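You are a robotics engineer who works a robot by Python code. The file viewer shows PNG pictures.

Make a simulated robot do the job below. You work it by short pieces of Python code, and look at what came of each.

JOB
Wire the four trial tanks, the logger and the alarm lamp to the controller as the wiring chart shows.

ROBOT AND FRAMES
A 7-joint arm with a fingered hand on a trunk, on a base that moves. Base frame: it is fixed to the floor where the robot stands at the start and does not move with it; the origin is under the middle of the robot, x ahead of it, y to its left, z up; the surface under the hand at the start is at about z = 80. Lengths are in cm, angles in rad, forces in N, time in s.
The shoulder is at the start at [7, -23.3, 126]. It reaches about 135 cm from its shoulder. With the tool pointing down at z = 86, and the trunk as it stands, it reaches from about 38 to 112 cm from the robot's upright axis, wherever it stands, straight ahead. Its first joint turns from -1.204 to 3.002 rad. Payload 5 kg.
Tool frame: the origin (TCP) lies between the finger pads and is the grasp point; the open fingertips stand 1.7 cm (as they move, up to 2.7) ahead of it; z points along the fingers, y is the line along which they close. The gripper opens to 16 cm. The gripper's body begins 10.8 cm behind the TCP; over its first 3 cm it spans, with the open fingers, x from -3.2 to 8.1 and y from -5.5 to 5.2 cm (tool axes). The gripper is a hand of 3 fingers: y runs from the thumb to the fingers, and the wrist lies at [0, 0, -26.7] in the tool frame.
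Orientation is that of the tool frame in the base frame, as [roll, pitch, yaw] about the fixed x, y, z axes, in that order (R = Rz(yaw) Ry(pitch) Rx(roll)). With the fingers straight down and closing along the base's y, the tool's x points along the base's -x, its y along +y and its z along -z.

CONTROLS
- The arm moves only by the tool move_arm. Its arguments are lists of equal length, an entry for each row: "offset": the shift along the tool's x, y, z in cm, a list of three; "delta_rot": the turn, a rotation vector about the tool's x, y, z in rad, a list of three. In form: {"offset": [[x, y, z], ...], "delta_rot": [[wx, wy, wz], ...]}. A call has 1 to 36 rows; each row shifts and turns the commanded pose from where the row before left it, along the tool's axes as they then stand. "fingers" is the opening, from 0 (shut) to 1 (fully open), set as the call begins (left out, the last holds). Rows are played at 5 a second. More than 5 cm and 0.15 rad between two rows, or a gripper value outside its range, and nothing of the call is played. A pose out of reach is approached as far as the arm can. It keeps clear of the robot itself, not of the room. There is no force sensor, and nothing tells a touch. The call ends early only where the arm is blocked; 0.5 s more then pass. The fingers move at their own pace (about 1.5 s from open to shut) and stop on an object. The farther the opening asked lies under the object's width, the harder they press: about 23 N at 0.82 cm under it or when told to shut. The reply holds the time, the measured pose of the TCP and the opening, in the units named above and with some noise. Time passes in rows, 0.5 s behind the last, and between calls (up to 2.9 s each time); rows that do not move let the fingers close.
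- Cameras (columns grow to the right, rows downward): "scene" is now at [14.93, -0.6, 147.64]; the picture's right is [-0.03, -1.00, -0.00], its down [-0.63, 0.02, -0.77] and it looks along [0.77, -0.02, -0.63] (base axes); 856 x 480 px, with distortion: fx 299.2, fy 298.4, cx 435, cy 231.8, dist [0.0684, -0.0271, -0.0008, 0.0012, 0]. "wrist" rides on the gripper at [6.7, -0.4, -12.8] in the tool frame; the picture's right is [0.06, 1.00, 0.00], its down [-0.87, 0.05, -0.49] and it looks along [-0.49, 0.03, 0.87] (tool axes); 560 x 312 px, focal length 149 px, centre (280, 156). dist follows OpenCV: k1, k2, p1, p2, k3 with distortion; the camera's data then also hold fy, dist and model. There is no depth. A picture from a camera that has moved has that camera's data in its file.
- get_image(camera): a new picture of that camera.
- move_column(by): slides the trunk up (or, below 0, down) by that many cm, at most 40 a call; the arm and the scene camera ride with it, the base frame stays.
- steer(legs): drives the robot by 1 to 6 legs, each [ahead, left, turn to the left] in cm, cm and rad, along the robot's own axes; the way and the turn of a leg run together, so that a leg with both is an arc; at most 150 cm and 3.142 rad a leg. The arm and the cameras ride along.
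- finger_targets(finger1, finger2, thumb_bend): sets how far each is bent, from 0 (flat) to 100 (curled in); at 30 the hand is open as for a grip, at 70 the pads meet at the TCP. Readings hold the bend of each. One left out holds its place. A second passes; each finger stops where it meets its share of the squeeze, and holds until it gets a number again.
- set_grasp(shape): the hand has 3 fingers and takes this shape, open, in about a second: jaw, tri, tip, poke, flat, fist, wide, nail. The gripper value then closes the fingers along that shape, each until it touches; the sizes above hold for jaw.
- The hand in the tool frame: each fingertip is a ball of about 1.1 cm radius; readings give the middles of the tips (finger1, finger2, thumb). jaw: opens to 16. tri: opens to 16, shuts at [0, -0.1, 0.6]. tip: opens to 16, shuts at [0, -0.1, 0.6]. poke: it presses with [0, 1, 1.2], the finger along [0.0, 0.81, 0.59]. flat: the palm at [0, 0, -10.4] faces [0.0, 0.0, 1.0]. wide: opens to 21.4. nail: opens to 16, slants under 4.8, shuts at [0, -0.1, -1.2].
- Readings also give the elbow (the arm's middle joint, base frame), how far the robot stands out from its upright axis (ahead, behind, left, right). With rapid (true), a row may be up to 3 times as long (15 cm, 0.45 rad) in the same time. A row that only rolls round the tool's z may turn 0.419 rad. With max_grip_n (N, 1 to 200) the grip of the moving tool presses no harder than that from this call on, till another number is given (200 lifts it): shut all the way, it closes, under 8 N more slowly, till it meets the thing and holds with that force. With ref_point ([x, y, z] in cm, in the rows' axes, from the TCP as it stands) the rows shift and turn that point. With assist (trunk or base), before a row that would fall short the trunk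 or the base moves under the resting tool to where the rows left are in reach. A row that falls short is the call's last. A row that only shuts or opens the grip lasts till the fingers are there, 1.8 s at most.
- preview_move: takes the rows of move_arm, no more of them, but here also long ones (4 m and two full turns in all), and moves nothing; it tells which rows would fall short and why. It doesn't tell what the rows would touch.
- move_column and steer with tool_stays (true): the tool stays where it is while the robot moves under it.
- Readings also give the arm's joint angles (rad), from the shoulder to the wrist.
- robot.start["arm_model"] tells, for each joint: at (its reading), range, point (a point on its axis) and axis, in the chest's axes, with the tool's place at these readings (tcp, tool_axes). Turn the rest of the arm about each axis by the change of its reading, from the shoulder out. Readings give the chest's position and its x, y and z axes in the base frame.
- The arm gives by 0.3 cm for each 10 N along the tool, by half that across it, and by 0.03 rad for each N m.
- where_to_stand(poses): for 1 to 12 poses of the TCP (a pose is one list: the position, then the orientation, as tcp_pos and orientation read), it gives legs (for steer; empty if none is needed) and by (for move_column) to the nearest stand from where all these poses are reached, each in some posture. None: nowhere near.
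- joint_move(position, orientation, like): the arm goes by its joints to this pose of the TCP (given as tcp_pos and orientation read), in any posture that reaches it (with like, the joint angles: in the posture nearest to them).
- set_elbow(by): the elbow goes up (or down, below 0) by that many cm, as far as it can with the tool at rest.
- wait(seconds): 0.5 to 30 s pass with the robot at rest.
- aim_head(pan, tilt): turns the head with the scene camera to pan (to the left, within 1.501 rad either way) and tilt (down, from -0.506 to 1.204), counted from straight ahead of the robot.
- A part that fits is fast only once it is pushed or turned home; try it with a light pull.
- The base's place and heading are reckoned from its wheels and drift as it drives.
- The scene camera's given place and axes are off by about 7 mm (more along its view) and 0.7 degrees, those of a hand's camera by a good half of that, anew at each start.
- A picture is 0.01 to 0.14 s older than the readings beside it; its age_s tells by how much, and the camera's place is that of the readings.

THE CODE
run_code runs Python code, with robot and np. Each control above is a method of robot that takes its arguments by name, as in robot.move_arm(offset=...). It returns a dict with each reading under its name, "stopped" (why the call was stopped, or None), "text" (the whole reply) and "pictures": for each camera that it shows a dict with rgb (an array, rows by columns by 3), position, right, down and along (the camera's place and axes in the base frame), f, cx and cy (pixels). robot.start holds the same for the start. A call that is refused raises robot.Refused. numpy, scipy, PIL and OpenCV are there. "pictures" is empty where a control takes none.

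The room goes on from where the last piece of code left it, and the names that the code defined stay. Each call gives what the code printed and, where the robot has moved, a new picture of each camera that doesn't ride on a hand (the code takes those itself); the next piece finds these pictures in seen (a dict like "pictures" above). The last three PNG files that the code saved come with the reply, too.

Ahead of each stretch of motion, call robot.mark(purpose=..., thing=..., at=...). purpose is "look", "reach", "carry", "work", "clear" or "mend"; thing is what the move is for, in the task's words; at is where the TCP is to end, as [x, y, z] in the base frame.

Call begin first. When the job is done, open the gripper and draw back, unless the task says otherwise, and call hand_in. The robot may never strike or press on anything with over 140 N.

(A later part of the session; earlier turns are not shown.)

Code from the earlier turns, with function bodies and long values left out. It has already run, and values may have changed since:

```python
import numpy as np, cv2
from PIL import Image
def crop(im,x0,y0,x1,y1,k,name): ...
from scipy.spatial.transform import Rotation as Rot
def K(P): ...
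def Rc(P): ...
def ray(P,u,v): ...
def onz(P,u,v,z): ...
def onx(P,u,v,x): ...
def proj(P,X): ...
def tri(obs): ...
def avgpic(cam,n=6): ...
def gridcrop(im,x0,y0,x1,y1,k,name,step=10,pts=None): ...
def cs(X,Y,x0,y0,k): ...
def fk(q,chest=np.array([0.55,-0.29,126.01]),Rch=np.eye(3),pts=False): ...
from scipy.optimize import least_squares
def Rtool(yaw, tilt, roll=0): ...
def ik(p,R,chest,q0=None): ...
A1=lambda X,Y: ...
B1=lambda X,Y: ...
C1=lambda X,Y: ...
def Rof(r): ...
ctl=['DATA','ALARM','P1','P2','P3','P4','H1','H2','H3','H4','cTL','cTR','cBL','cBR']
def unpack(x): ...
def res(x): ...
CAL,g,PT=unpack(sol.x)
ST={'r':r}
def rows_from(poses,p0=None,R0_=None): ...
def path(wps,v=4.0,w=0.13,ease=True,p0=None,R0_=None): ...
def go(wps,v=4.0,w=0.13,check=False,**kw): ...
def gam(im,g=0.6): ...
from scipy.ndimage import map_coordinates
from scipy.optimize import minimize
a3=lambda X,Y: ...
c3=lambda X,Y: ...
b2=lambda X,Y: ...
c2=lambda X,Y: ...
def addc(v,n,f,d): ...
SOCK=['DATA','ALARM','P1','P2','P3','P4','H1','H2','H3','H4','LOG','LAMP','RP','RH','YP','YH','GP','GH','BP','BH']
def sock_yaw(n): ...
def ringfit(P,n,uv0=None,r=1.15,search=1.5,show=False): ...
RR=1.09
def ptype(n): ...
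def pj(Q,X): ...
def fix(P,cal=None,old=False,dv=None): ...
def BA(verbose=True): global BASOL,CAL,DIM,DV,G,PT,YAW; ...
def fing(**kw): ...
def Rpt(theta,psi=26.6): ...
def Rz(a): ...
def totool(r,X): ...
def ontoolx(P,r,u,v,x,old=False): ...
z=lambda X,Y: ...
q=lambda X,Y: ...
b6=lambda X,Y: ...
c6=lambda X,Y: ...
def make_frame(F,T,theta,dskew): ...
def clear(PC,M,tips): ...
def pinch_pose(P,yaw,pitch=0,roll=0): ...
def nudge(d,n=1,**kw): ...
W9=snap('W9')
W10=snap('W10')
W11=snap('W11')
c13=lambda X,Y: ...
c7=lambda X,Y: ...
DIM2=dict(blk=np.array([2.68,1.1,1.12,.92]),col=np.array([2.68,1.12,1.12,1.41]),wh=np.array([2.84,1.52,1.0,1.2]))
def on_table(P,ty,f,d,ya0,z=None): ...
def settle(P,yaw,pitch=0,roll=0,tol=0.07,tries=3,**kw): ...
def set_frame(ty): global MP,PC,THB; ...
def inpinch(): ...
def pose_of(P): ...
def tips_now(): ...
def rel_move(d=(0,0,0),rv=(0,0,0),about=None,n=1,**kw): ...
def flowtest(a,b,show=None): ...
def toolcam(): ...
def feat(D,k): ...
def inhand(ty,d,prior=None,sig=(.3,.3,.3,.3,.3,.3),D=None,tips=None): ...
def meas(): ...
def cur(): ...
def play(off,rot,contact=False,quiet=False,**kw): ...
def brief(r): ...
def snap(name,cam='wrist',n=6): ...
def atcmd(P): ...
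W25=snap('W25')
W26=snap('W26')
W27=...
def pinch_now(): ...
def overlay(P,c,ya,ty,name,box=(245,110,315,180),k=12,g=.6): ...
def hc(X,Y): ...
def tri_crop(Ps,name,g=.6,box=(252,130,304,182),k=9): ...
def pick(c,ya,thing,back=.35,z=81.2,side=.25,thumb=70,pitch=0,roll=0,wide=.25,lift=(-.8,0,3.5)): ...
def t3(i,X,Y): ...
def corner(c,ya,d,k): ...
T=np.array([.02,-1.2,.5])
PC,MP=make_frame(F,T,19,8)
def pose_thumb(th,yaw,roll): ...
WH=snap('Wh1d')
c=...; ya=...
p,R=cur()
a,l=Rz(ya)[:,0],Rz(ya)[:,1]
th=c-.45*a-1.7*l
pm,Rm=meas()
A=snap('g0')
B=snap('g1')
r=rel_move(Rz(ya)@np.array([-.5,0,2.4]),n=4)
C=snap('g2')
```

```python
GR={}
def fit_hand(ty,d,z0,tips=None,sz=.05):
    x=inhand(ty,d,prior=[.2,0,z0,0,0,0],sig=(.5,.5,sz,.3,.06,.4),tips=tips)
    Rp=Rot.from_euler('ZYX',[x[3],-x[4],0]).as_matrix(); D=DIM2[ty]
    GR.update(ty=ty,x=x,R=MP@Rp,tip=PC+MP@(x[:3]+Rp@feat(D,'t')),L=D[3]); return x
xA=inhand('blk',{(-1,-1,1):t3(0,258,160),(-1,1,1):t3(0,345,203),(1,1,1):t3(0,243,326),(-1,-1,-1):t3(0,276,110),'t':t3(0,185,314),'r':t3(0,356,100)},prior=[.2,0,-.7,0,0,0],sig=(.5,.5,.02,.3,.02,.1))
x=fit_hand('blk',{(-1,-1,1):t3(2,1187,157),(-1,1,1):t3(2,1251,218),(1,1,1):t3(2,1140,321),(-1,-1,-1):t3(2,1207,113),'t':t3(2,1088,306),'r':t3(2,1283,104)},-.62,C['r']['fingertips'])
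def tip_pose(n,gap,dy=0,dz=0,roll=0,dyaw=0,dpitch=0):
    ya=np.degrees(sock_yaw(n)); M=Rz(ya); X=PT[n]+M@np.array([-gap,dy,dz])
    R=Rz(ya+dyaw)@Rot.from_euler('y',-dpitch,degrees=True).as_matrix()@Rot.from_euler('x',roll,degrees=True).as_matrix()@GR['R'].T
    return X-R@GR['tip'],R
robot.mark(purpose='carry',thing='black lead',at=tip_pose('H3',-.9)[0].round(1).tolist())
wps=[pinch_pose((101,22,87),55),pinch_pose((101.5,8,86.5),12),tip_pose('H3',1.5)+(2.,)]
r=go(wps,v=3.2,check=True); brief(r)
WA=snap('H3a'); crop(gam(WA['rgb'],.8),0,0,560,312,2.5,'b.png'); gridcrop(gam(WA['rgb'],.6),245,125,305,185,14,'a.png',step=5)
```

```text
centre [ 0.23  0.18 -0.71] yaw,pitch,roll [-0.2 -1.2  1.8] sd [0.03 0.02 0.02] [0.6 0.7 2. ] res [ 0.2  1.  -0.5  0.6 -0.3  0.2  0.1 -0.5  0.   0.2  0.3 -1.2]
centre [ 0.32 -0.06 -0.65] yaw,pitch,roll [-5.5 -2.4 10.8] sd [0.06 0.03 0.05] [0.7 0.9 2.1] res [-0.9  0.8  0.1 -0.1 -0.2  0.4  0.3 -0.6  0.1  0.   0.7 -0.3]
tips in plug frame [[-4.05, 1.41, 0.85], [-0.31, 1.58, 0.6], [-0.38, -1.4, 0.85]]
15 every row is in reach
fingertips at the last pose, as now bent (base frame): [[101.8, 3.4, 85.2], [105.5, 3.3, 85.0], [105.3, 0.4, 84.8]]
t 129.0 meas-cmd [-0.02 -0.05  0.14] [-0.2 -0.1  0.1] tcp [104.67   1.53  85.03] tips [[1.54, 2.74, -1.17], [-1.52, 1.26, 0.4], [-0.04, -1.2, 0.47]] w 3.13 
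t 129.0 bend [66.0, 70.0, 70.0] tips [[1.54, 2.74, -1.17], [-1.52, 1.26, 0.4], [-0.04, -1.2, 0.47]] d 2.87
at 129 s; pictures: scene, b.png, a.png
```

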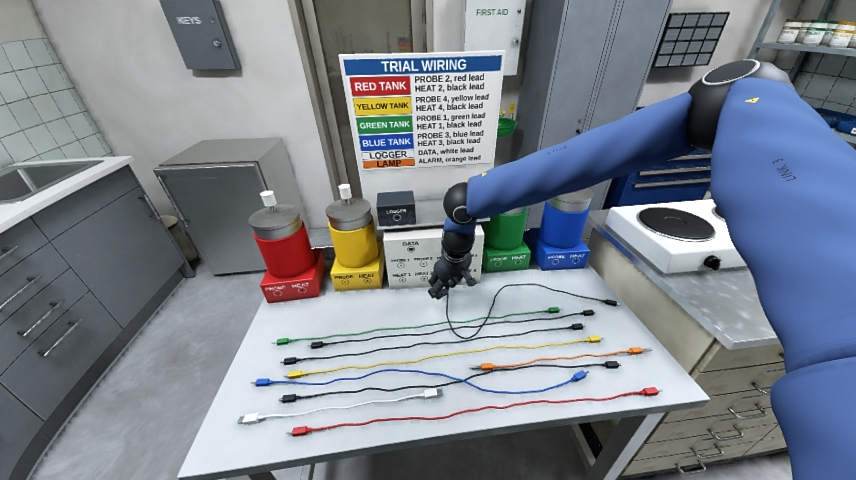

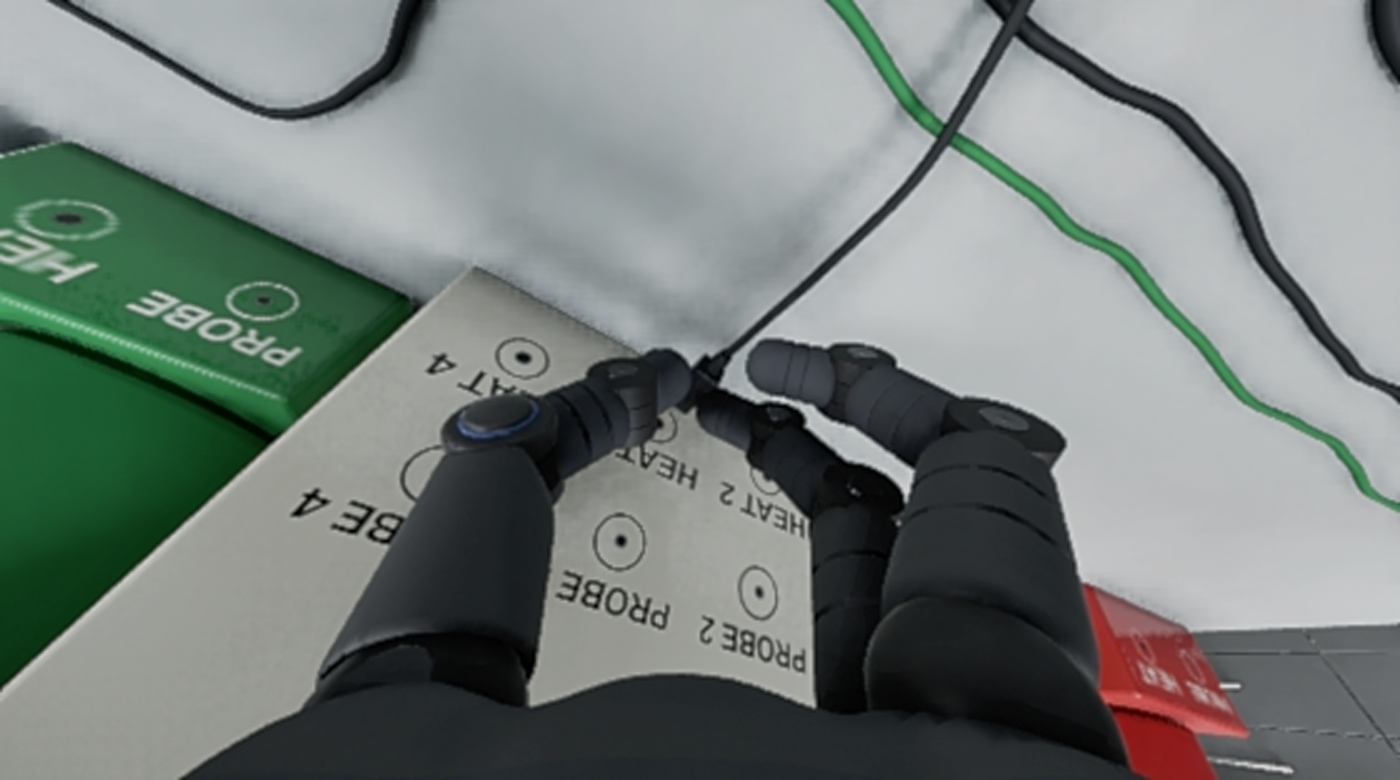

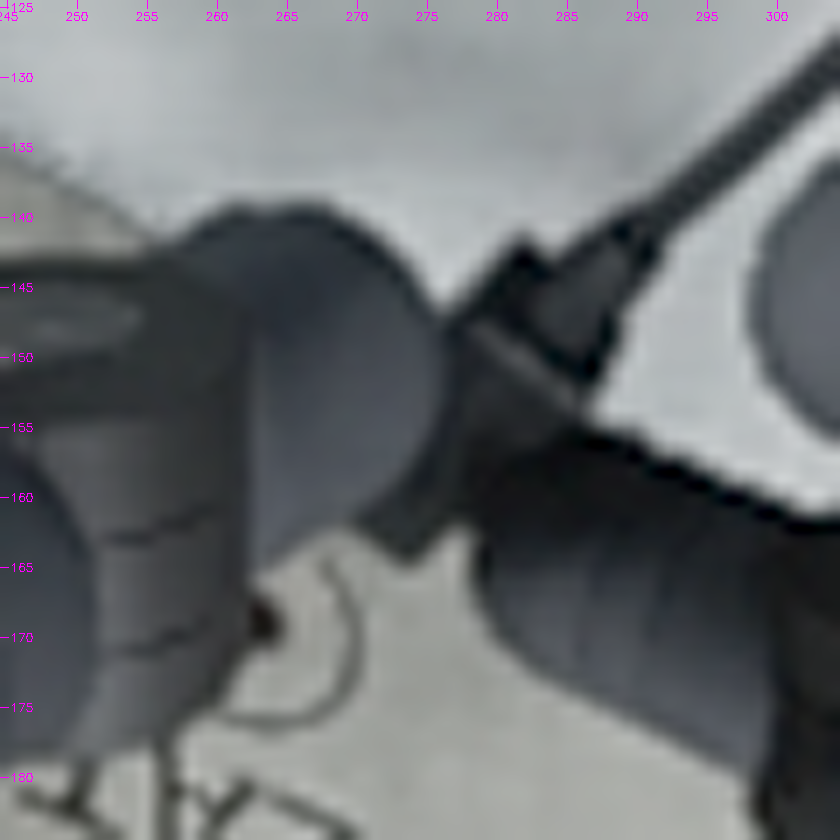

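```python
def handmask(r):
    Q=toolcam(); tp=np.array(r['fingertips']); m=np.zeros((312,560),np.uint8); dy=tp[2,1]+1.25
    ch=[[(tp[2],1.15),((0,-3+.8*dy,-1.3),1.65),((0,-4.9+.5*dy,-4.9),2.15),((0,-3.8,-11),1.6)],[(tp[1],1.05),((-1.5,tp[1,1]+1.85,-1.15),1.4),((-1.5,4.9,-4.7),1.6),((-1.5,3.7,-11),1.5)],[(tp[0],1.05),((1.5,5.1,-2),1.45),((1.5,7.1,-5.5),1.7),((1.5,3.7,-11),1.5)]]
    for c_ in ch:
        for (a,ra),(b,rb) in zip(c_[:-1],c_[1:]):
            for t in np.linspace(0,1,10):
                X=np.array(a)*(1-t)+np.array(b)*t; rr=ra*(1-t)+rb*t
                u=np.random.RandomState(0).randn(150,3); u/=np.linalg.norm(u,axis=1)[:,None]; Pn=X+rr*u
                Pn=Pn[(Pn-Q['position'])@Q['along']>1.5]
                if len(Pn)>3: cv2.fillConvexPoly(m,cv2.convexHull(np.clip(pj(Q,Pn),-2000,2000).round().astype(np.int32)),1)
    m[266:]=1; cv2.fillConvexPoly(m,np.array([[264,160],[274,168],[290,154],[296,140],[284,136]]),1); return m
def ringfit2(P,Q,n,mask,search=2.0):
    X=PT[n]; ya=sock_yaw(n); ey=np.array([-np.sin(ya),np.cos(ya),0]); ez=np.array([0,0,1.]); nx=np.cross(ey,ez)
    d=X-Q['position']
    if d@Q['along']<5 or d@nx/np.linalg.norm(d)<.25 or np.linalg.norm(d)>34: return None
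    th=np.linspace(0,2*np.pi,96,endpoint=False); c0=pj(Q,X)[0]
    im=P['rgb'].astype(float); im=im.min(2) if n[0] in 'RGBL' else im[...,:2].mean(2); sg=1 if n[0] in 'RGBL' else -1
    rr=[pj(Q,X+r_*(np.cos(th)[:,None]*ey+np.sin(th)[:,None]*ez))-c0 for r_ in(RR,RR-.24,RR+.24)]
    q=(rr[0]+c0).round().astype(int); ok=(q[:,0]>3)&(q[:,0]<556)&(q[:,1]>3)&(q[:,1]<308)
    ok[ok]=mask[q[ok,1],q[ok,0]]==0
    if ok.mean()<.45: return None
    rr=[a[ok] for a in rr]
    def prof(c):
        s=[map_coordinates(im,[(a+c)[:,1],(a+c)[:,0]],order=1,mode='nearest') for a in rr]
        return np.minimum(sg*(s[0]-s[1]),sg*(s[0]-s[2]))*.5+.25*sg*(2*s[0]-s[1]-s[2])
    sc=lambda c:-np.mean(np.clip(prof(c),-3,None))
    g=np.arange(-search,search+.01,.5); best=min(((sc(c0+[a,b]),a,b) for a in g for b in g))
    o=minimize(sc,c0+best[1:],method='Nelder-Mead',options=dict(xatol=.01,fatol=1e-3,initial_simplex=c0+best[1:]+np.array([[0,0],[.4,0],[0,.4]])))
    pr=prof(o.x); good=(pr>.3*np.percentile(pr,75)).mean()*ok.mean()
    return o.x,-o.fun,good
def group(n): return 'C' if n in ctl else n if n in('LOG','LAMP') else n[0]
def localize(P,target,skip=(),show=None,update=True,search=2.5):
    Pc=atcmd(P); Q=fix(Pc); m=handmask(P['r']); ob=[]
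    for n in SOCK:
        if n in skip or n in DONE: continue
        f=ringfit2(P,Q,n,m,search)
        if f and f[1]>9 and f[2]>.42: ob.append((n,f[0],f[2]))
    X=np.array([PT[o[0]] for o in ob]); uv=np.array([o[1] for o in ob]); sg=np.array([(.12 if o[2]>.85 else .25)+(0 if group(o[0])==group(target) else .6) for o in ob])[:,None]
    s=least_squares(lambda x:np.r_[((pj(fix(Pc,dv=x),X)-uv)/sg).ravel(),x/([.12]*3+[.003]*3)],np.zeros(6),loss='soft_l1')
    Q2=fix(Pc,dv=s.x); e=pj(Q2,X)-uv
    Mt=lambda q:np.array([q['right'],q['down'],q['along']]).T
    dR=Mt(Q2)@Mt(Q).T; p,R=P['cmd']; pn=Q2['position']+dR@(p-Q['position']); Rn=dR@R
    print('rings',[(o[0],round(o[2],2),e[i].round(2).tolist()) for i,o in enumerate(ob)]); print('seen-cmd',(pn-p).round(2),np.degrees(Rot.from_matrix(dR).as_rotvec()).round(2))
    P['ob']=ob; P['Q']=Q2; P['true']=(pn,Rn)
    if update: ST['cmd']=(pn,Rn); ST['var']=[.02**2,.001**2]
    if show:
        im=P['rgb'].copy(); im[m>0]//=2; gridcrop(im,0,0,560,312,2,show,40,pts=uv)
    return pn,Rn
def tip_rel(n,pose=None):
    p,R=pose or cur(); M=Rz(np.degrees(sock_yaw(n))); e=Rot.from_matrix(M.T@R@GR['R']).as_euler('ZYX',degrees=True)
    return ((p+R@GR['tip']-PT[n])@M).round(2),np.array([e[0],-e[1],e[2]]).round(1)
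DONE=set()
localize(WA,'H3',show='b.png'); print(tip_rel('H3'))
def plugpts(x,ty):
    D=DIM2[ty]; L=np.array([feat(D,k) for k in [(-1,-1,1),(-1,1,1),(1,1,1),(1,-1,1),(-1,-1,-1),'t','r']])
    return pj(toolcam(),PC+(x[:3]+L@Rot.from_euler('ZYX',[x[3],-x[4],x[5]]).as_matrix().T)@MP.T)
gridcrop(gam(WA['rgb'],.6),245,125,305,185,14,'a.png',step=5,pts=np.vstack([plugpts(GR['x'],'blk'),pj(WA['Q'],PT['H3'])]))
```

```text
rings [('P2', np.float64(1.0), [-0.02, 0.04]), ('P3', np.float64(1.0), [0.07, -0.03]), ('H4', np.float64(0.8), [-0.17, -0.07]), ('GP', np.float64(1.0), [0.19, 0.51]), ('GH', np.float64(0.97), [-0.26, 0.04])]
seen-cmd [-0.17  0.09 -0.02] [-0.09  0.    0.03]
(array([-1.69,  0.04,  0.11]), array([ 0.1,  0.1, -0.2]))
at 129 s; pictures: b.png, a.png
```

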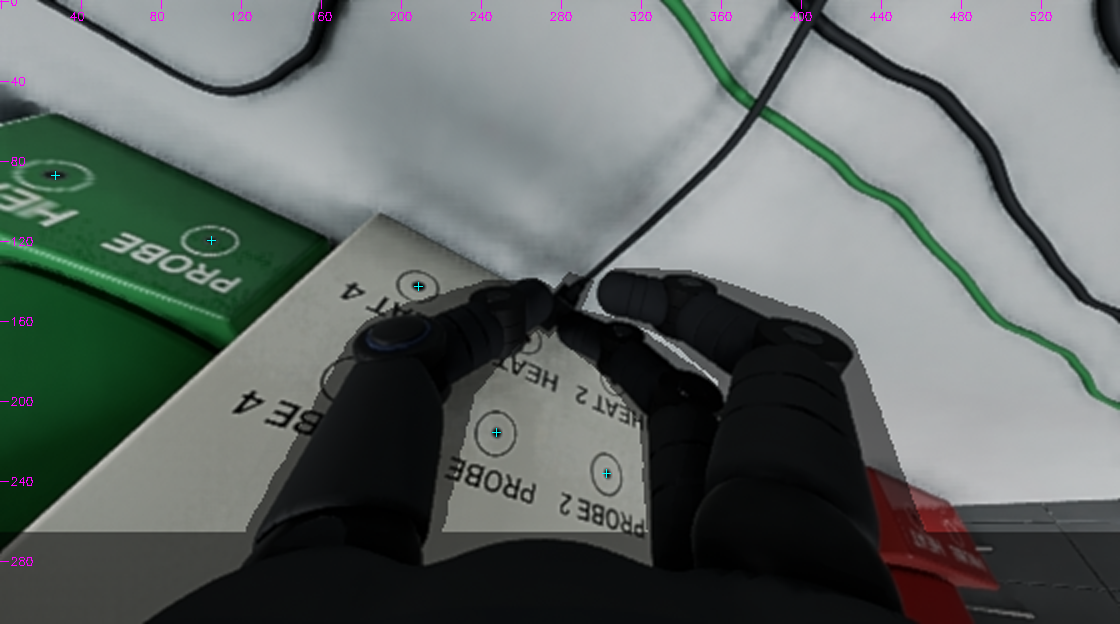

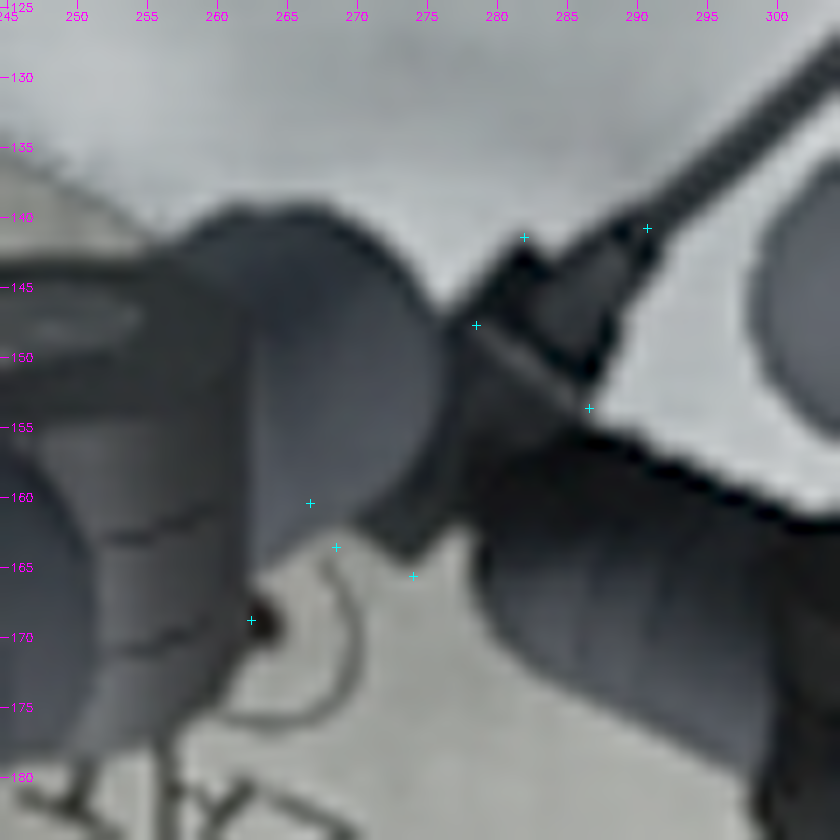

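```python
def step_to(n,gap,v=.5,contact=False,**kw):
    off,rot=path([tip_pose(n,gap,**kw)],v=v,ease=False); return play(off,rot,contact=contact)
def look(n,name,update=True):
    P=snap(name); pose=localize(P,n,update=update); print('tip',*tip_rel(n,pose)); return P
def shot(Ps,n,name='a.png',g=.6,box=(252,134,298,180),k=10):
    Image.fromarray(np.hstack([gridcrop(gam(P['rgb'],g),*box,k,None,step=5,pts=np.vstack([plugpts(GR['x'],GR['ty'])[[2,4,5,6]],pj(P['Q'],PT[n])]) if 'Q' in P else None) for P in Ps])).save(name)
robot.mark(purpose='work',thing='black lead',at=tip_pose('H3',-.9)[0].round(1).tolist())
step_to('H3',.3,v=.7); WB=look('H3','H3b')
step_to('H3',-.35,v=.25,contact=True); WC=look('H3','H3c',update=False)
shot([WA,WB,WC],'H3')
```

```text
t 129.9 meas-cmd [ 0.05 -0.03 -0.11] [-0.2 -0.   0.2] tcp [105.9    1.51  84.88] tips [[1.54, 2.74, -1.17], [-1.52, 1.26, 0.4], [-0.04, -1.2, 0.47]] w 3.13 
rings [('P2', np.float64(1.0), [-0.01, -0.01]), ('P3', np.float64(1.0), [0.06, -0.0]), ('H4', np.float64(1.0), [-0.06, 0.0]), ('GP', np.float64(1.0), [0.1, 0.38]), ('GH', np.float64(0.66), [0.13, -0.27])]
seen-cmd [-0.07  0.02 -0.05] [-0.21 -0.01  0.14]
tip [-0.36  0.02 -0.07] [ 0.2  0.  -0.2]
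t 131.0 meas-cmd [-0.08 -0.04  0.1 ] [ 0.4  0.1 -0.1] tcp [106.54   1.48  84.9 ] tips [[1.54, 2.74, -1.17], [-1.52, 1.25, 0.41], [-0.04, -1.12, 0.47]] w 3.03 
rings [('P2', np.float64(0.75), [-0.12, 0.05]), ('P3', np.float64(0.96), [0.01, 0.04]), ('H4', np.float64(1.0), [-0.0, -0.07]), ('GP', np.float64(1.0), [0.07, 0.35]), ('GH', np.float64(0.56), [0.34, -0.12])]
seen-cmd [-0.09 -0.    0.08] [ 0.38  0.12 -0.22]
tip [ 0.26 -0.01  0.07] [-0.2 -0.1  0.4]
at 131 s; pictures: scene, a.png
```

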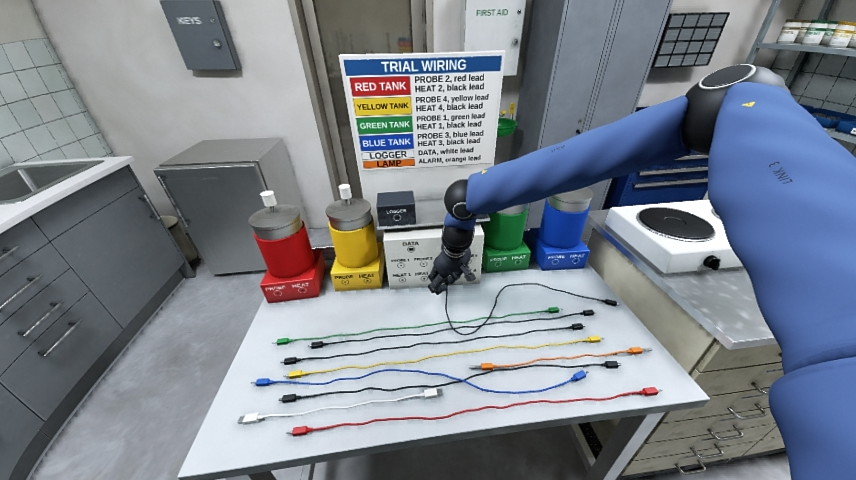

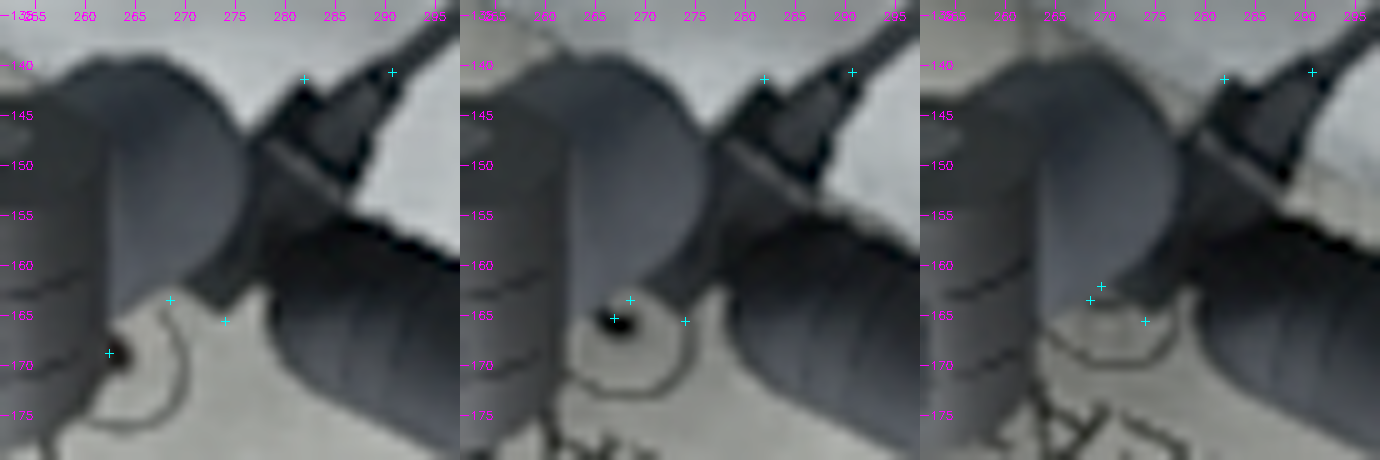

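```python
step_to('H3',-.75,v=.25,contact=True); WD=look('H3','H3d',update=False)
shot([WB,WC,WD],'H3',g=.5)
```

```text
t 131.7 meas-cmd [-0.26 -0.08  0.14] [ 0.4  0.2 -0. ] tcp [106.94   1.46  84.9 ] tips [[1.54, 2.74, -1.17], [-1.46, 1.25, 0.53], [-0.04, -1.12, 0.47]] w 2.98 
rings [('P2', np.float64(0.6), [-0.24, 0.02]), ('P3', np.float64(1.0), [0.06, 0.07]), ('H4', np.float64(1.0), [-0.03, -0.11]), ('GP', np.float64(1.0), [0.1, 0.3]), ('GH', np.float64(0.53), [0.56, -0.23])]
seen-cmd [-0.29 -0.    0.08] [ 0.33  0.18 -0.2 ]
tip [ 0.45 -0.02  0.07] [-0.2 -0.2  0.3]
at 132 s; pictures: scene, a.png
```

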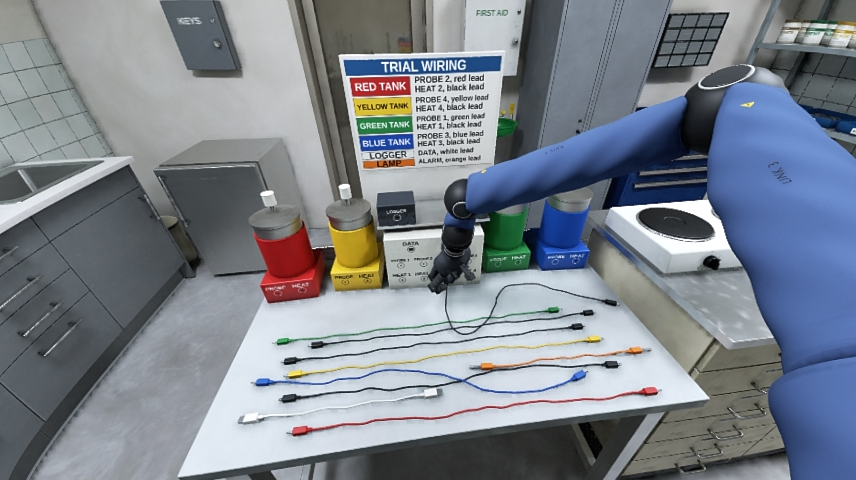

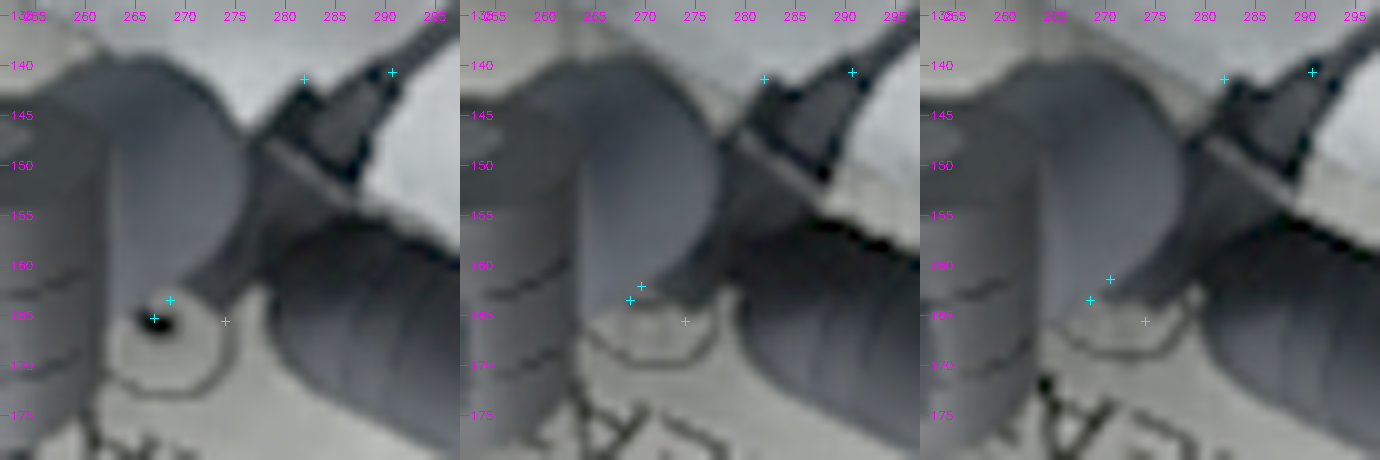

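```python
robot.mark(purpose='mend',thing='black lead',at=tip_pose('H3',-.9)[0].round(1).tolist())
step_to('H3',.3,v=.5,dz=-.2); WE=look('H3','H3e'); brief(ST['r'])
shot([WB,WE],'H3',g=.5,k=15)
```

```text
t 132.6 meas-cmd [ 0.51 -0.17  0.15] [ 0.6 -0.2 -0.2] tcp [106.     1.48  84.73] tips [[1.54, 2.74, -1.17], [-1.47, 1.29, 0.3], [-0.04, -1.12, 0.47]] w 3.05 
rings [('P2', np.float64(0.95), [-0.01, 0.03]), ('P3', np.float64(1.0), [-0.02, -0.03]), ('H4', np.float64(1.0), [0.03, 0.02]), ('GP', np.float64(1.0), [0.02, 0.32]), ('GH', np.float64(0.6), [-0.06, -0.45])]
seen-cmd [ 0.28 -0.07  0.11] [ 0.28 -0.03 -0.21]
tip [ 0.1  -0.1  -0.04] [-0.3  0.1  0.4]
t 132.6 bend [66.0, 70.0, 70.0] tips [[1.54, 2.74, -1.17], [-1.47, 1.29, 0.3], [-0.04, -1.12, 0.47]] d 2.81
at 133 s; pictures: scene, a.png
```

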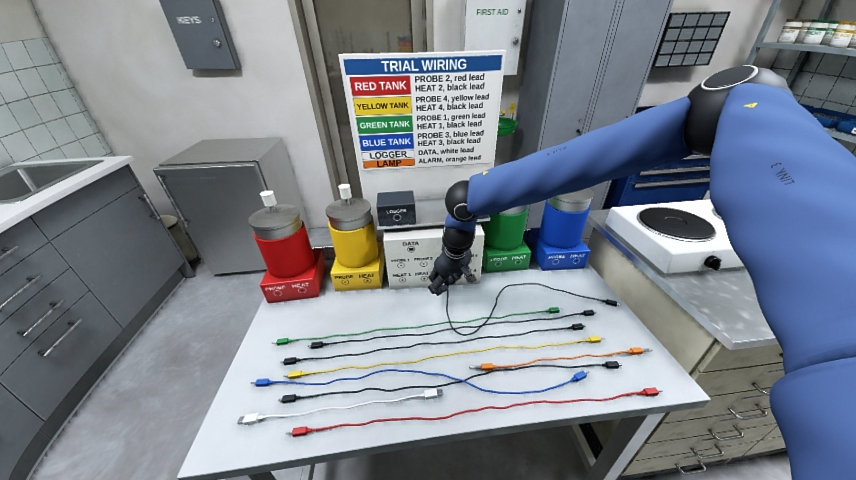

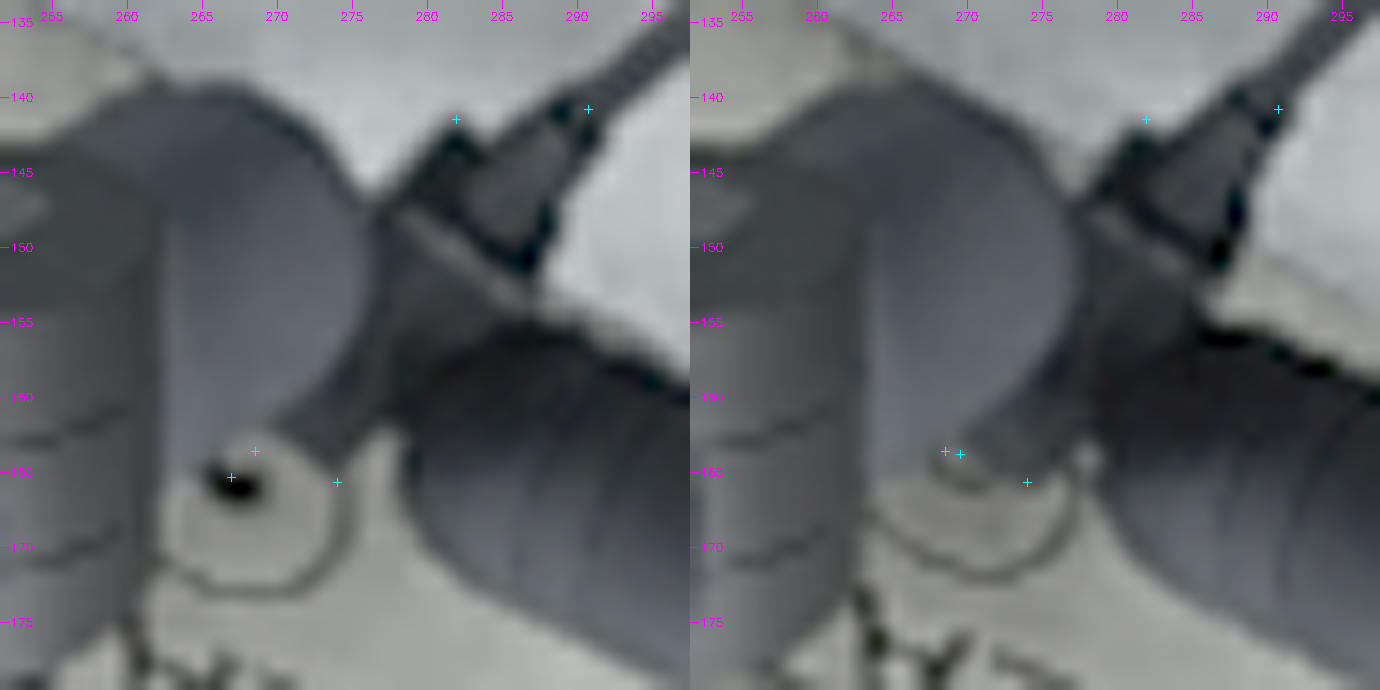

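```python
r=robot.wait(seconds=.5); ST['r']=r; brief(r)
WF=look('H3','H3f',update=False)
def rect(P,n,half=2.2,k=110,g=.5):
    ya=sock_yaw(n); ey=np.array([-np.sin(ya),np.cos(ya),0]); N=int(2*half*k); gy,gz=np.meshgrid(np.linspace(half,-half,N),np.linspace(half,-half,N))
    uv=pj(P['Q'],PT[n]+gy.reshape(-1,1)*ey+gz.reshape(-1,1)*np.array([0,0,1.])).reshape(N,N,2).astype(np.float32)
    a=cv2.remap(gam(P['rgb'],g),uv[...,0],uv[...,1],cv2.INTER_CUBIC)
    cv2.drawMarker(a,(N//2,N//2),(0,255,255),cv2.MARKER_CROSS,12,1); cv2.circle(a,(N//2,N//2),int(.3*k),(255,255,0),1); return a
Image.fromarray(np.vstack([np.hstack([rect(P,'H3',1.8) for P in (WB,WC,WD)]),np.hstack([rect(P,'H3',1.8) for P in (WE,WF,WA)])])).save('a.png')
for P in (WA,WB,WC,WD,WE,WF): print(P['true'][0].round(2),P['r']['tcp_pos'],pose_of(P)[0].round(2))
```

```text
t 133.1 bend [66.0, 70.0, 70.0] tips [[1.54, 2.74, -1.17], [-1.51, 1.21, 0.34], [-0.04, -1.12, 0.47]] d 2.76 
rings [('P2', np.float64(0.8), [-0.12, 0.03]), ('P3', np.float64(1.0), [0.05, 0.01]), ('H4', np.float64(1.0), [-0.03, -0.01]), ('GP', np.float64(1.0), [0.02, 0.28]), ('GH', np.float64(0.57), [0.13, -0.41])]
seen-cmd [-0.03 -0.02  0.01] [-0.02  0.01 -0.05]
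tip [ 0.08 -0.12 -0.03] [-0.3  0.1  0.4]
[104.5    1.62  85.01] [104.61, 1.48, 85.01] [104.72   1.56  85.07]
[105.83   1.53  84.83] [105.97, 1.45, 84.76] [105.92   1.53  84.82]
[106.45   1.48  84.98] [106.44, 1.43, 85.05] [106.48   1.45  84.96]
[106.64   1.46  84.98] [106.67, 1.35, 85.03] [106.69   1.42  85.05]
[106.28   1.41  84.85] [106.42, 1.3, 84.87] [106.38   1.38  84.84]
[106.26   1.39  84.86] [106.38, 1.28, 84.88] [106.33   1.36  84.85]
at 133 s; pictures: scene, a.png
```

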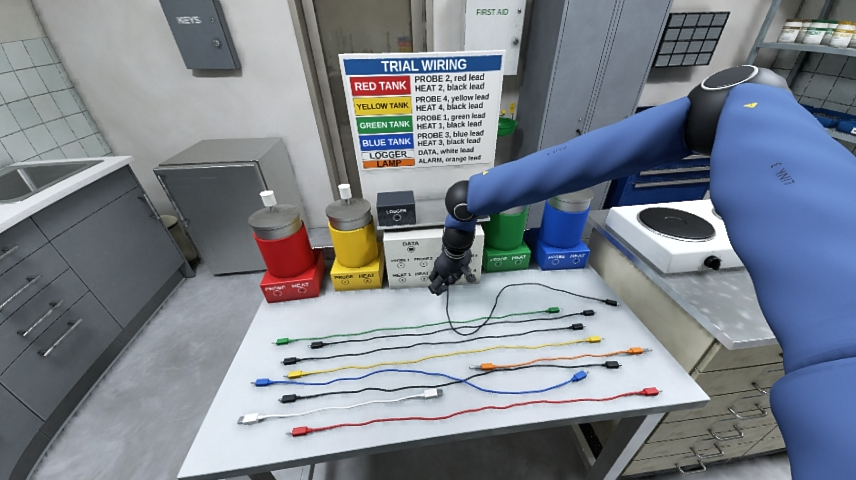

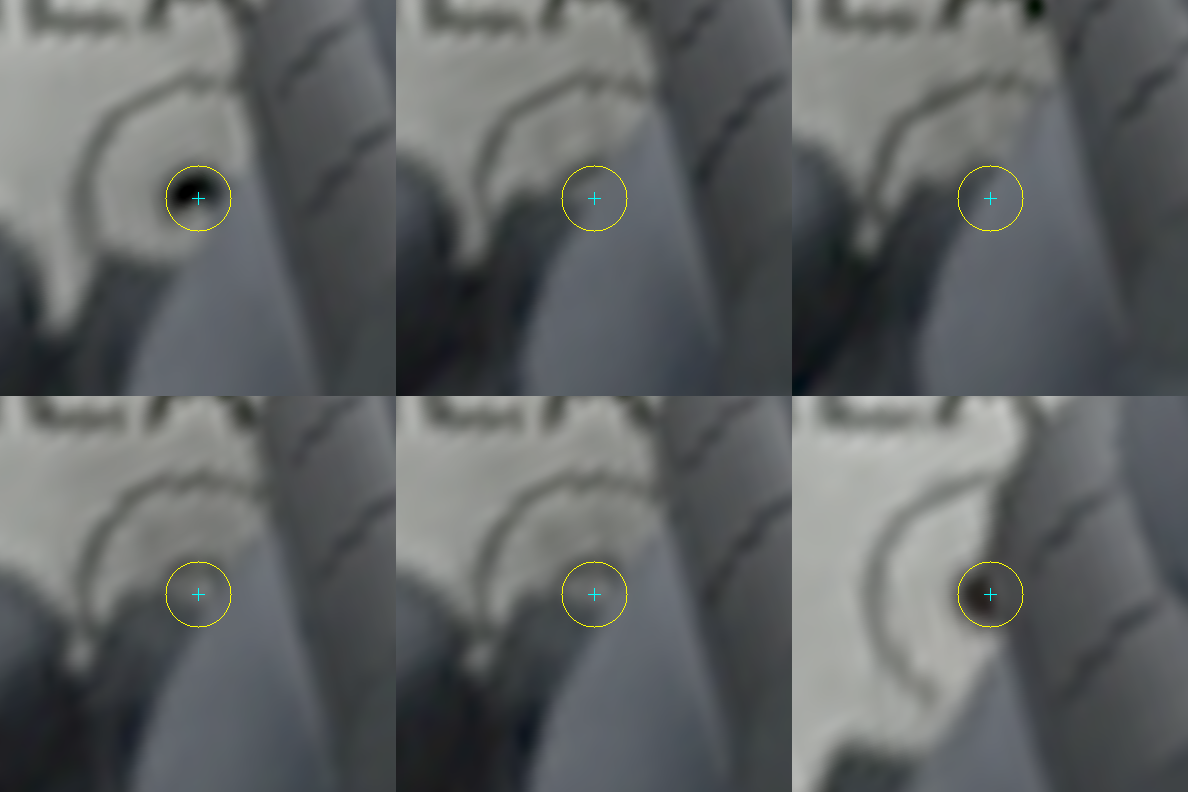

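```python
ST['cmd']=tip_pose('H3',.3,dz=-.2)
robot.mark(purpose='work',thing='black lead',at=tip_pose('H3',-.9)[0].round(1).tolist())
step_to('H3',-1.1,v=.4,contact=True,dy=-.03); WG=look('H3','H3g',update=False); brief(ST['r'])
Image.fromarray(np.hstack([rect(P,'H3',1.8) for P in (WD,WG)])).save('b.png'); shot([WD,WG],'H3',g=.5,k=15)
```

```text
t 134.4 meas-cmd [-0.23 -0.04  0.23] [ 0.5  0.2 -0. ] tcp [107.29   1.42  84.9 ] tips [[1.54, 2.74, -1.17], [-1.51, 1.31, 0.46], [0.03, -0.61, 0.3]] w 2.51 
rings [('P2', np.float64(0.5), [-0.15, 0.04]), ('P3', np.float64(0.52), [0.05, 1.18]), ('H4', np.float64(1.0), [0.0, -0.12]), ('GP', np.float64(1.0), [-0.14, 0.51]), ('GH', np.float64(0.5), [0.61, 0.11])]
seen-cmd [-0.17 -0.08  0.22] [ 0.44  0.13 -0.24]
tip [ 0.93 -0.12  0.21] [-0.2 -0.2  0.4]
t 134.4 bend [66.0, 70.0, 71.0] tips [[1.54, 2.74, -1.17], [-1.51, 1.31, 0.46], [0.03, -0.61, 0.3]] d 2.47
at 134 s; pictures: scene, b.png, a.png
```

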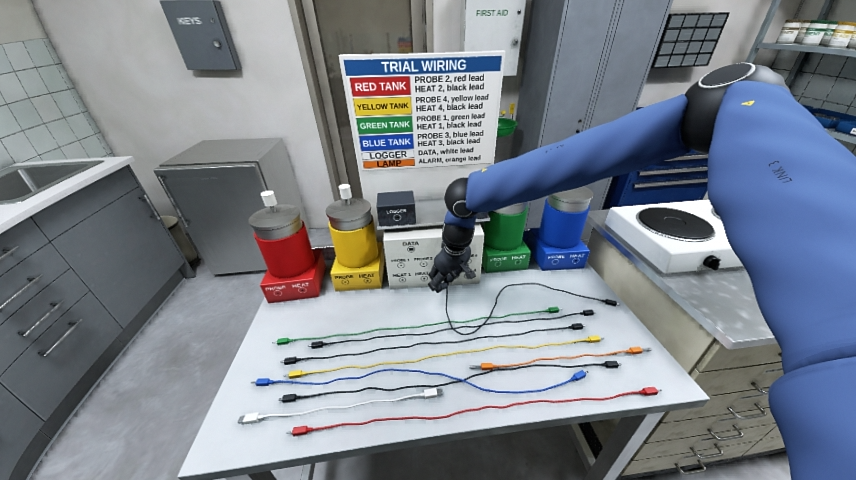

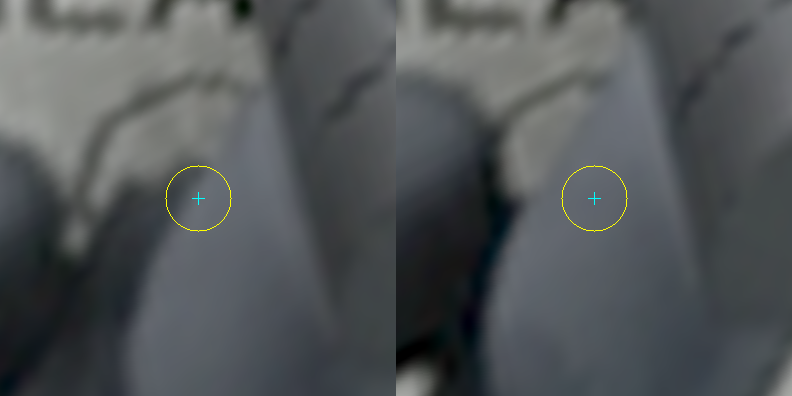

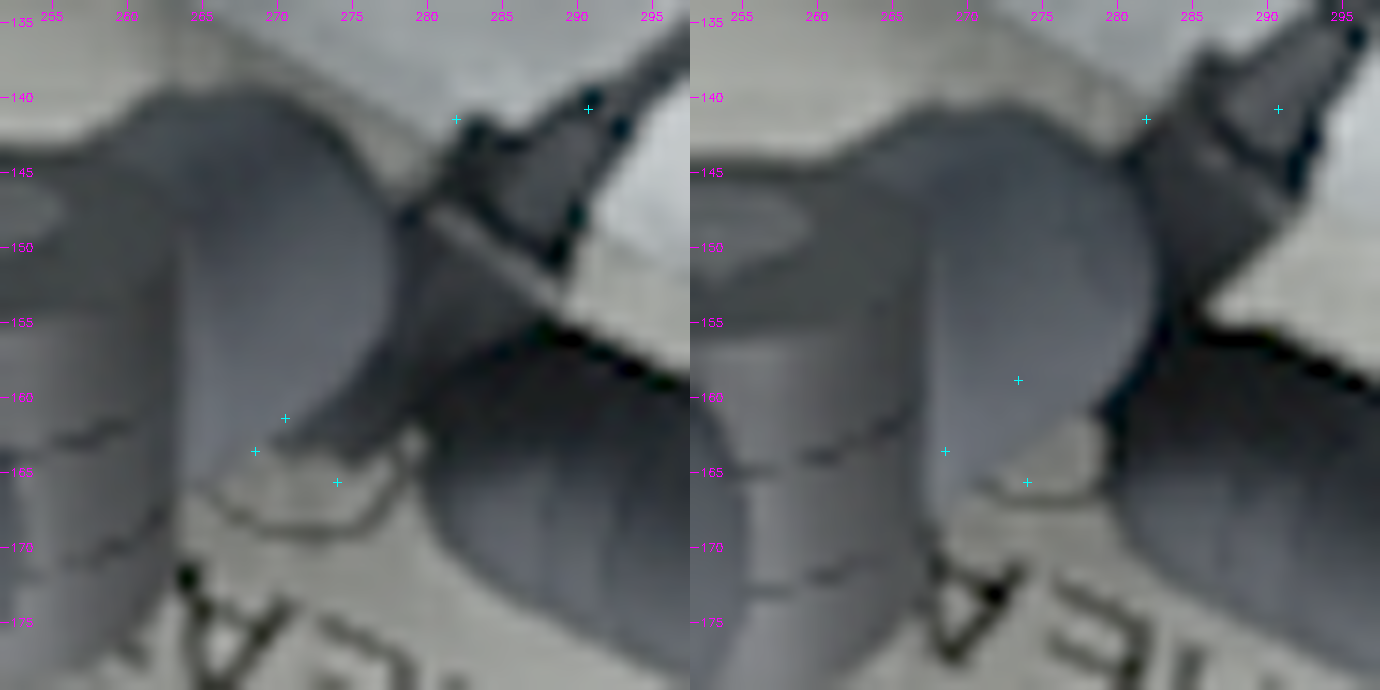

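```python
step_to('H3',-.8,v=.4,contact=True,dz=.15)
robot.mark(purpose='clear',thing='black lead',at=[105,1.5,89])
r=fing(finger2=62,thumb_bend=64)
r=rel_move([.0,0,3.5],n=4)
WI=look('H3','H3i')
crop(gam(WI['rgb'],.8),0,0,560,312,2,'b.png'); gridcrop(gam(WI['rgb'],.6),255,110,315,170,14,'a.png',step=5,pts=pj(WI['Q'],PT['H3']))
```

```text
t 134.7 meas-cmd [0.16 0.01 0.22] [ 0.4  0.1 -0.2] tcp [106.99   1.46  85.05] tips [[1.54, 2.74, -1.17], [-1.52, 1.1, 0.42], [0.03, -0.61, 0.3]] w 2.46 
t 136.1 bend [66.0, 62.0, 64.0] tips [[1.54, 2.74, -1.17], [-1.47, 2.72, 0.56], [-0.04, -2.27, 0.47]] d 5.19 
t 137.4 meas-cmd [ 0.08 -0.11  0.08] [ 0.5  0.1 -0.3] tcp [107.01   1.43  88.57] tips [[1.54, 2.74, -1.17], [-1.47, 2.72, 0.56], [-0.03, -2.1, 0.5]] w 3.9 
rings [('P3', np.float64(1.0), [0.01, 0.03]), ('P4', np.float64(0.58), [-0.11, -0.47]), ('H4', np.float64(1.0), [0.0, 0.05]), ('GP', np.float64(0.97), [0.41, 0.18]), ('GH', np.float64(0.97), [0.03, -0.57])]
seen-cmd [ 0.04 -0.07  0.08] [ 0.21 -0.06 -0.15]
tip [ 0.87 -0.1   3.75] [-0.2  0.   0.3]
at 137 s; pictures: scene, b.png, a.png
```

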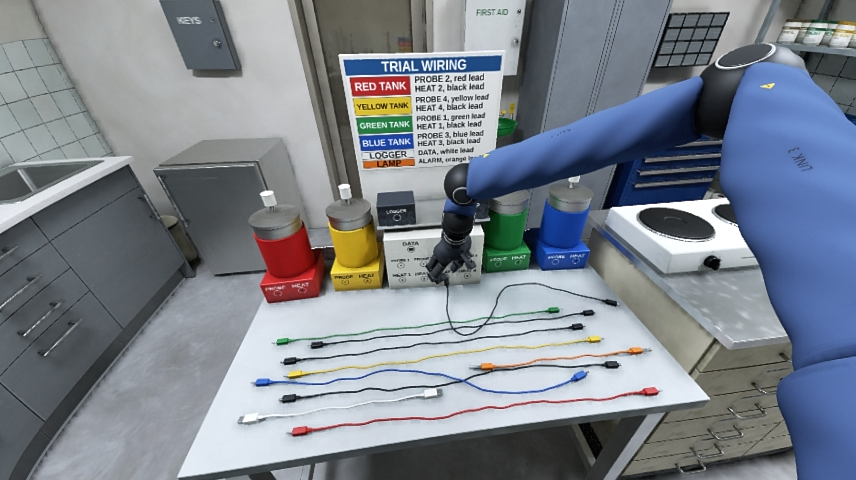

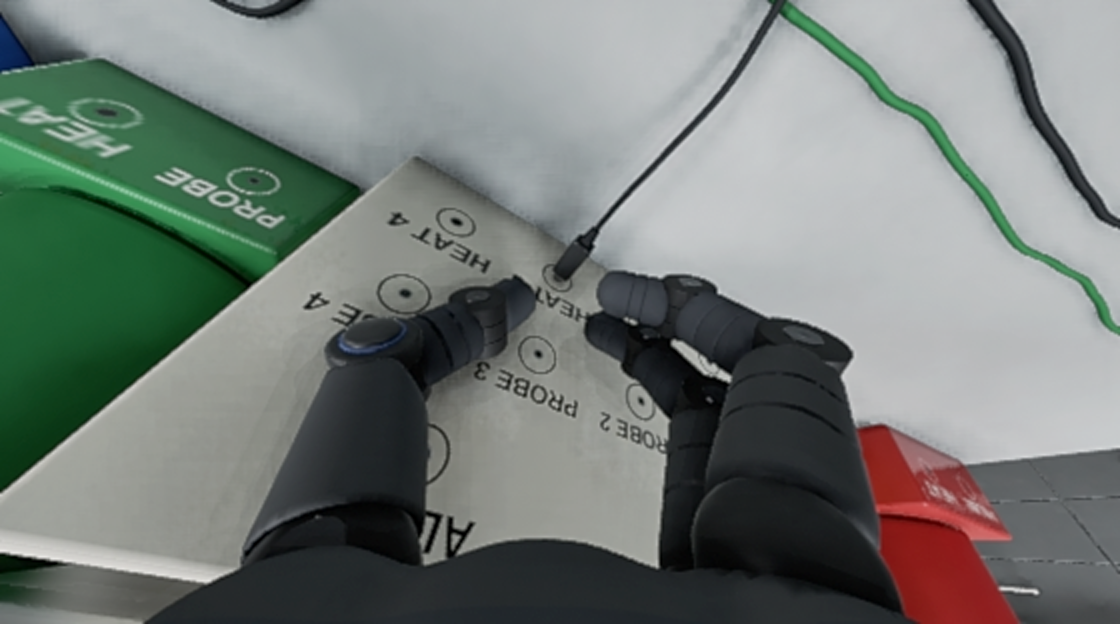

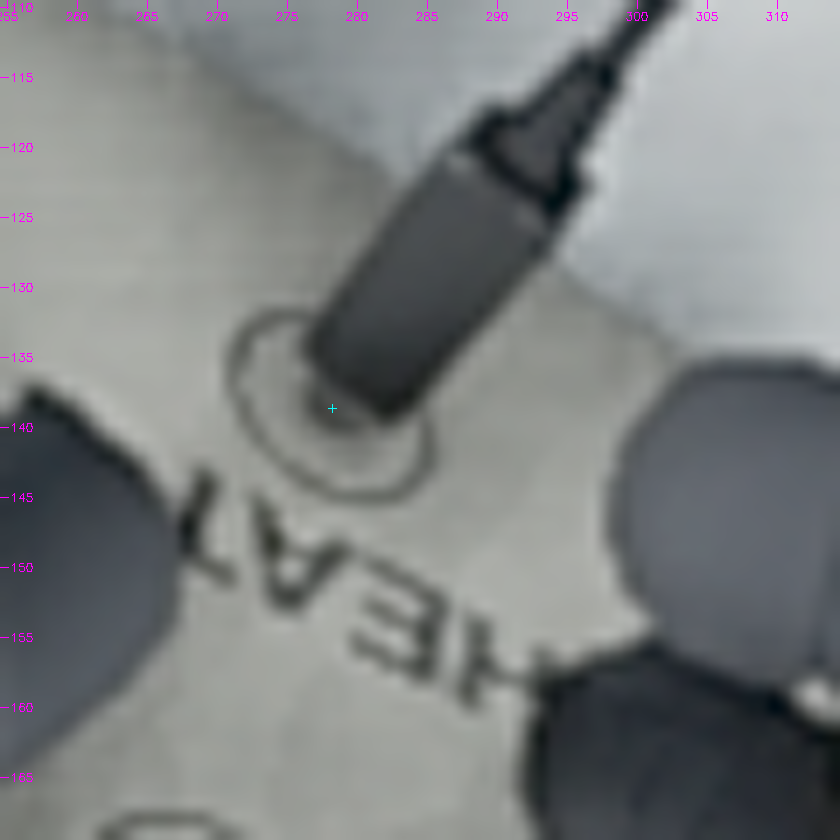

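```python
def insock(P,n,ty,d,free=True):
    D=DIM2[ty]; M=Rz(np.degrees(sock_yaw(n))); ks=list(d); uv=np.array([d[k] for k in ks]); L=np.array([feat(D,k) for k in ks])-[D[0]/2,0,0]
    def X(x): return PT[n]+((L-[x[0],0,0])@Rot.from_euler('ZYX',[x[1],-x[2],x[3]]).as_matrix().T+[0,x[4],x[5]])@M.T
    s=least_squares(lambda x:np.r_[((pj(P['Q'],X(x))-uv)/.4).ravel(),x[1:]/[.1,.1,.5,.03,.03]],[.3,0,0,0,0,0]); x=s.x; sd=np.sqrt(np.diag(np.linalg.inv(s.jac.T@s.jac)))
    print('face gap %.2f+-%.2f'%(x[0],sd[0]),'yaw,pitch,roll',np.degrees(x[1:4]).round(1),np.degrees(sd[1:4]).round(1),'off',x[4:].round(2),'res',(s.fun[:-5]*.4).round(1)); return x
f=lambda X,Y: cs(X,Y,255,110,14)
insock(WI,'H3','blk',{(1,-1,1):f(303,357),(1,1,1):f(394,430),(-1,-1,1):f(448,152),(-1,1,1):f(548,245),'r':f(605,62),(-1,-1,-1):f(488,100)})
S=avgpic('scene',10); gridcrop(gam(S['rgb'],.8),420,255,490,305,16,'a.png',step=5)
Image.fromarray(rect(WI,'H3',2.2,150,.8)).save('b.png')
```

```text
face gap 0.74+-0.08 yaw,pitch,roll [ 2.2 -1.1 14.2] [0.7 1.7 2.2] off [0. 0.] res [-0.2  0.1 -0.2 -0.2  0.1  0.5  0.1 -0.6 -0.2  0.1  0.4 -0.1]
at 137 s; pictures: a.png, b.png
```

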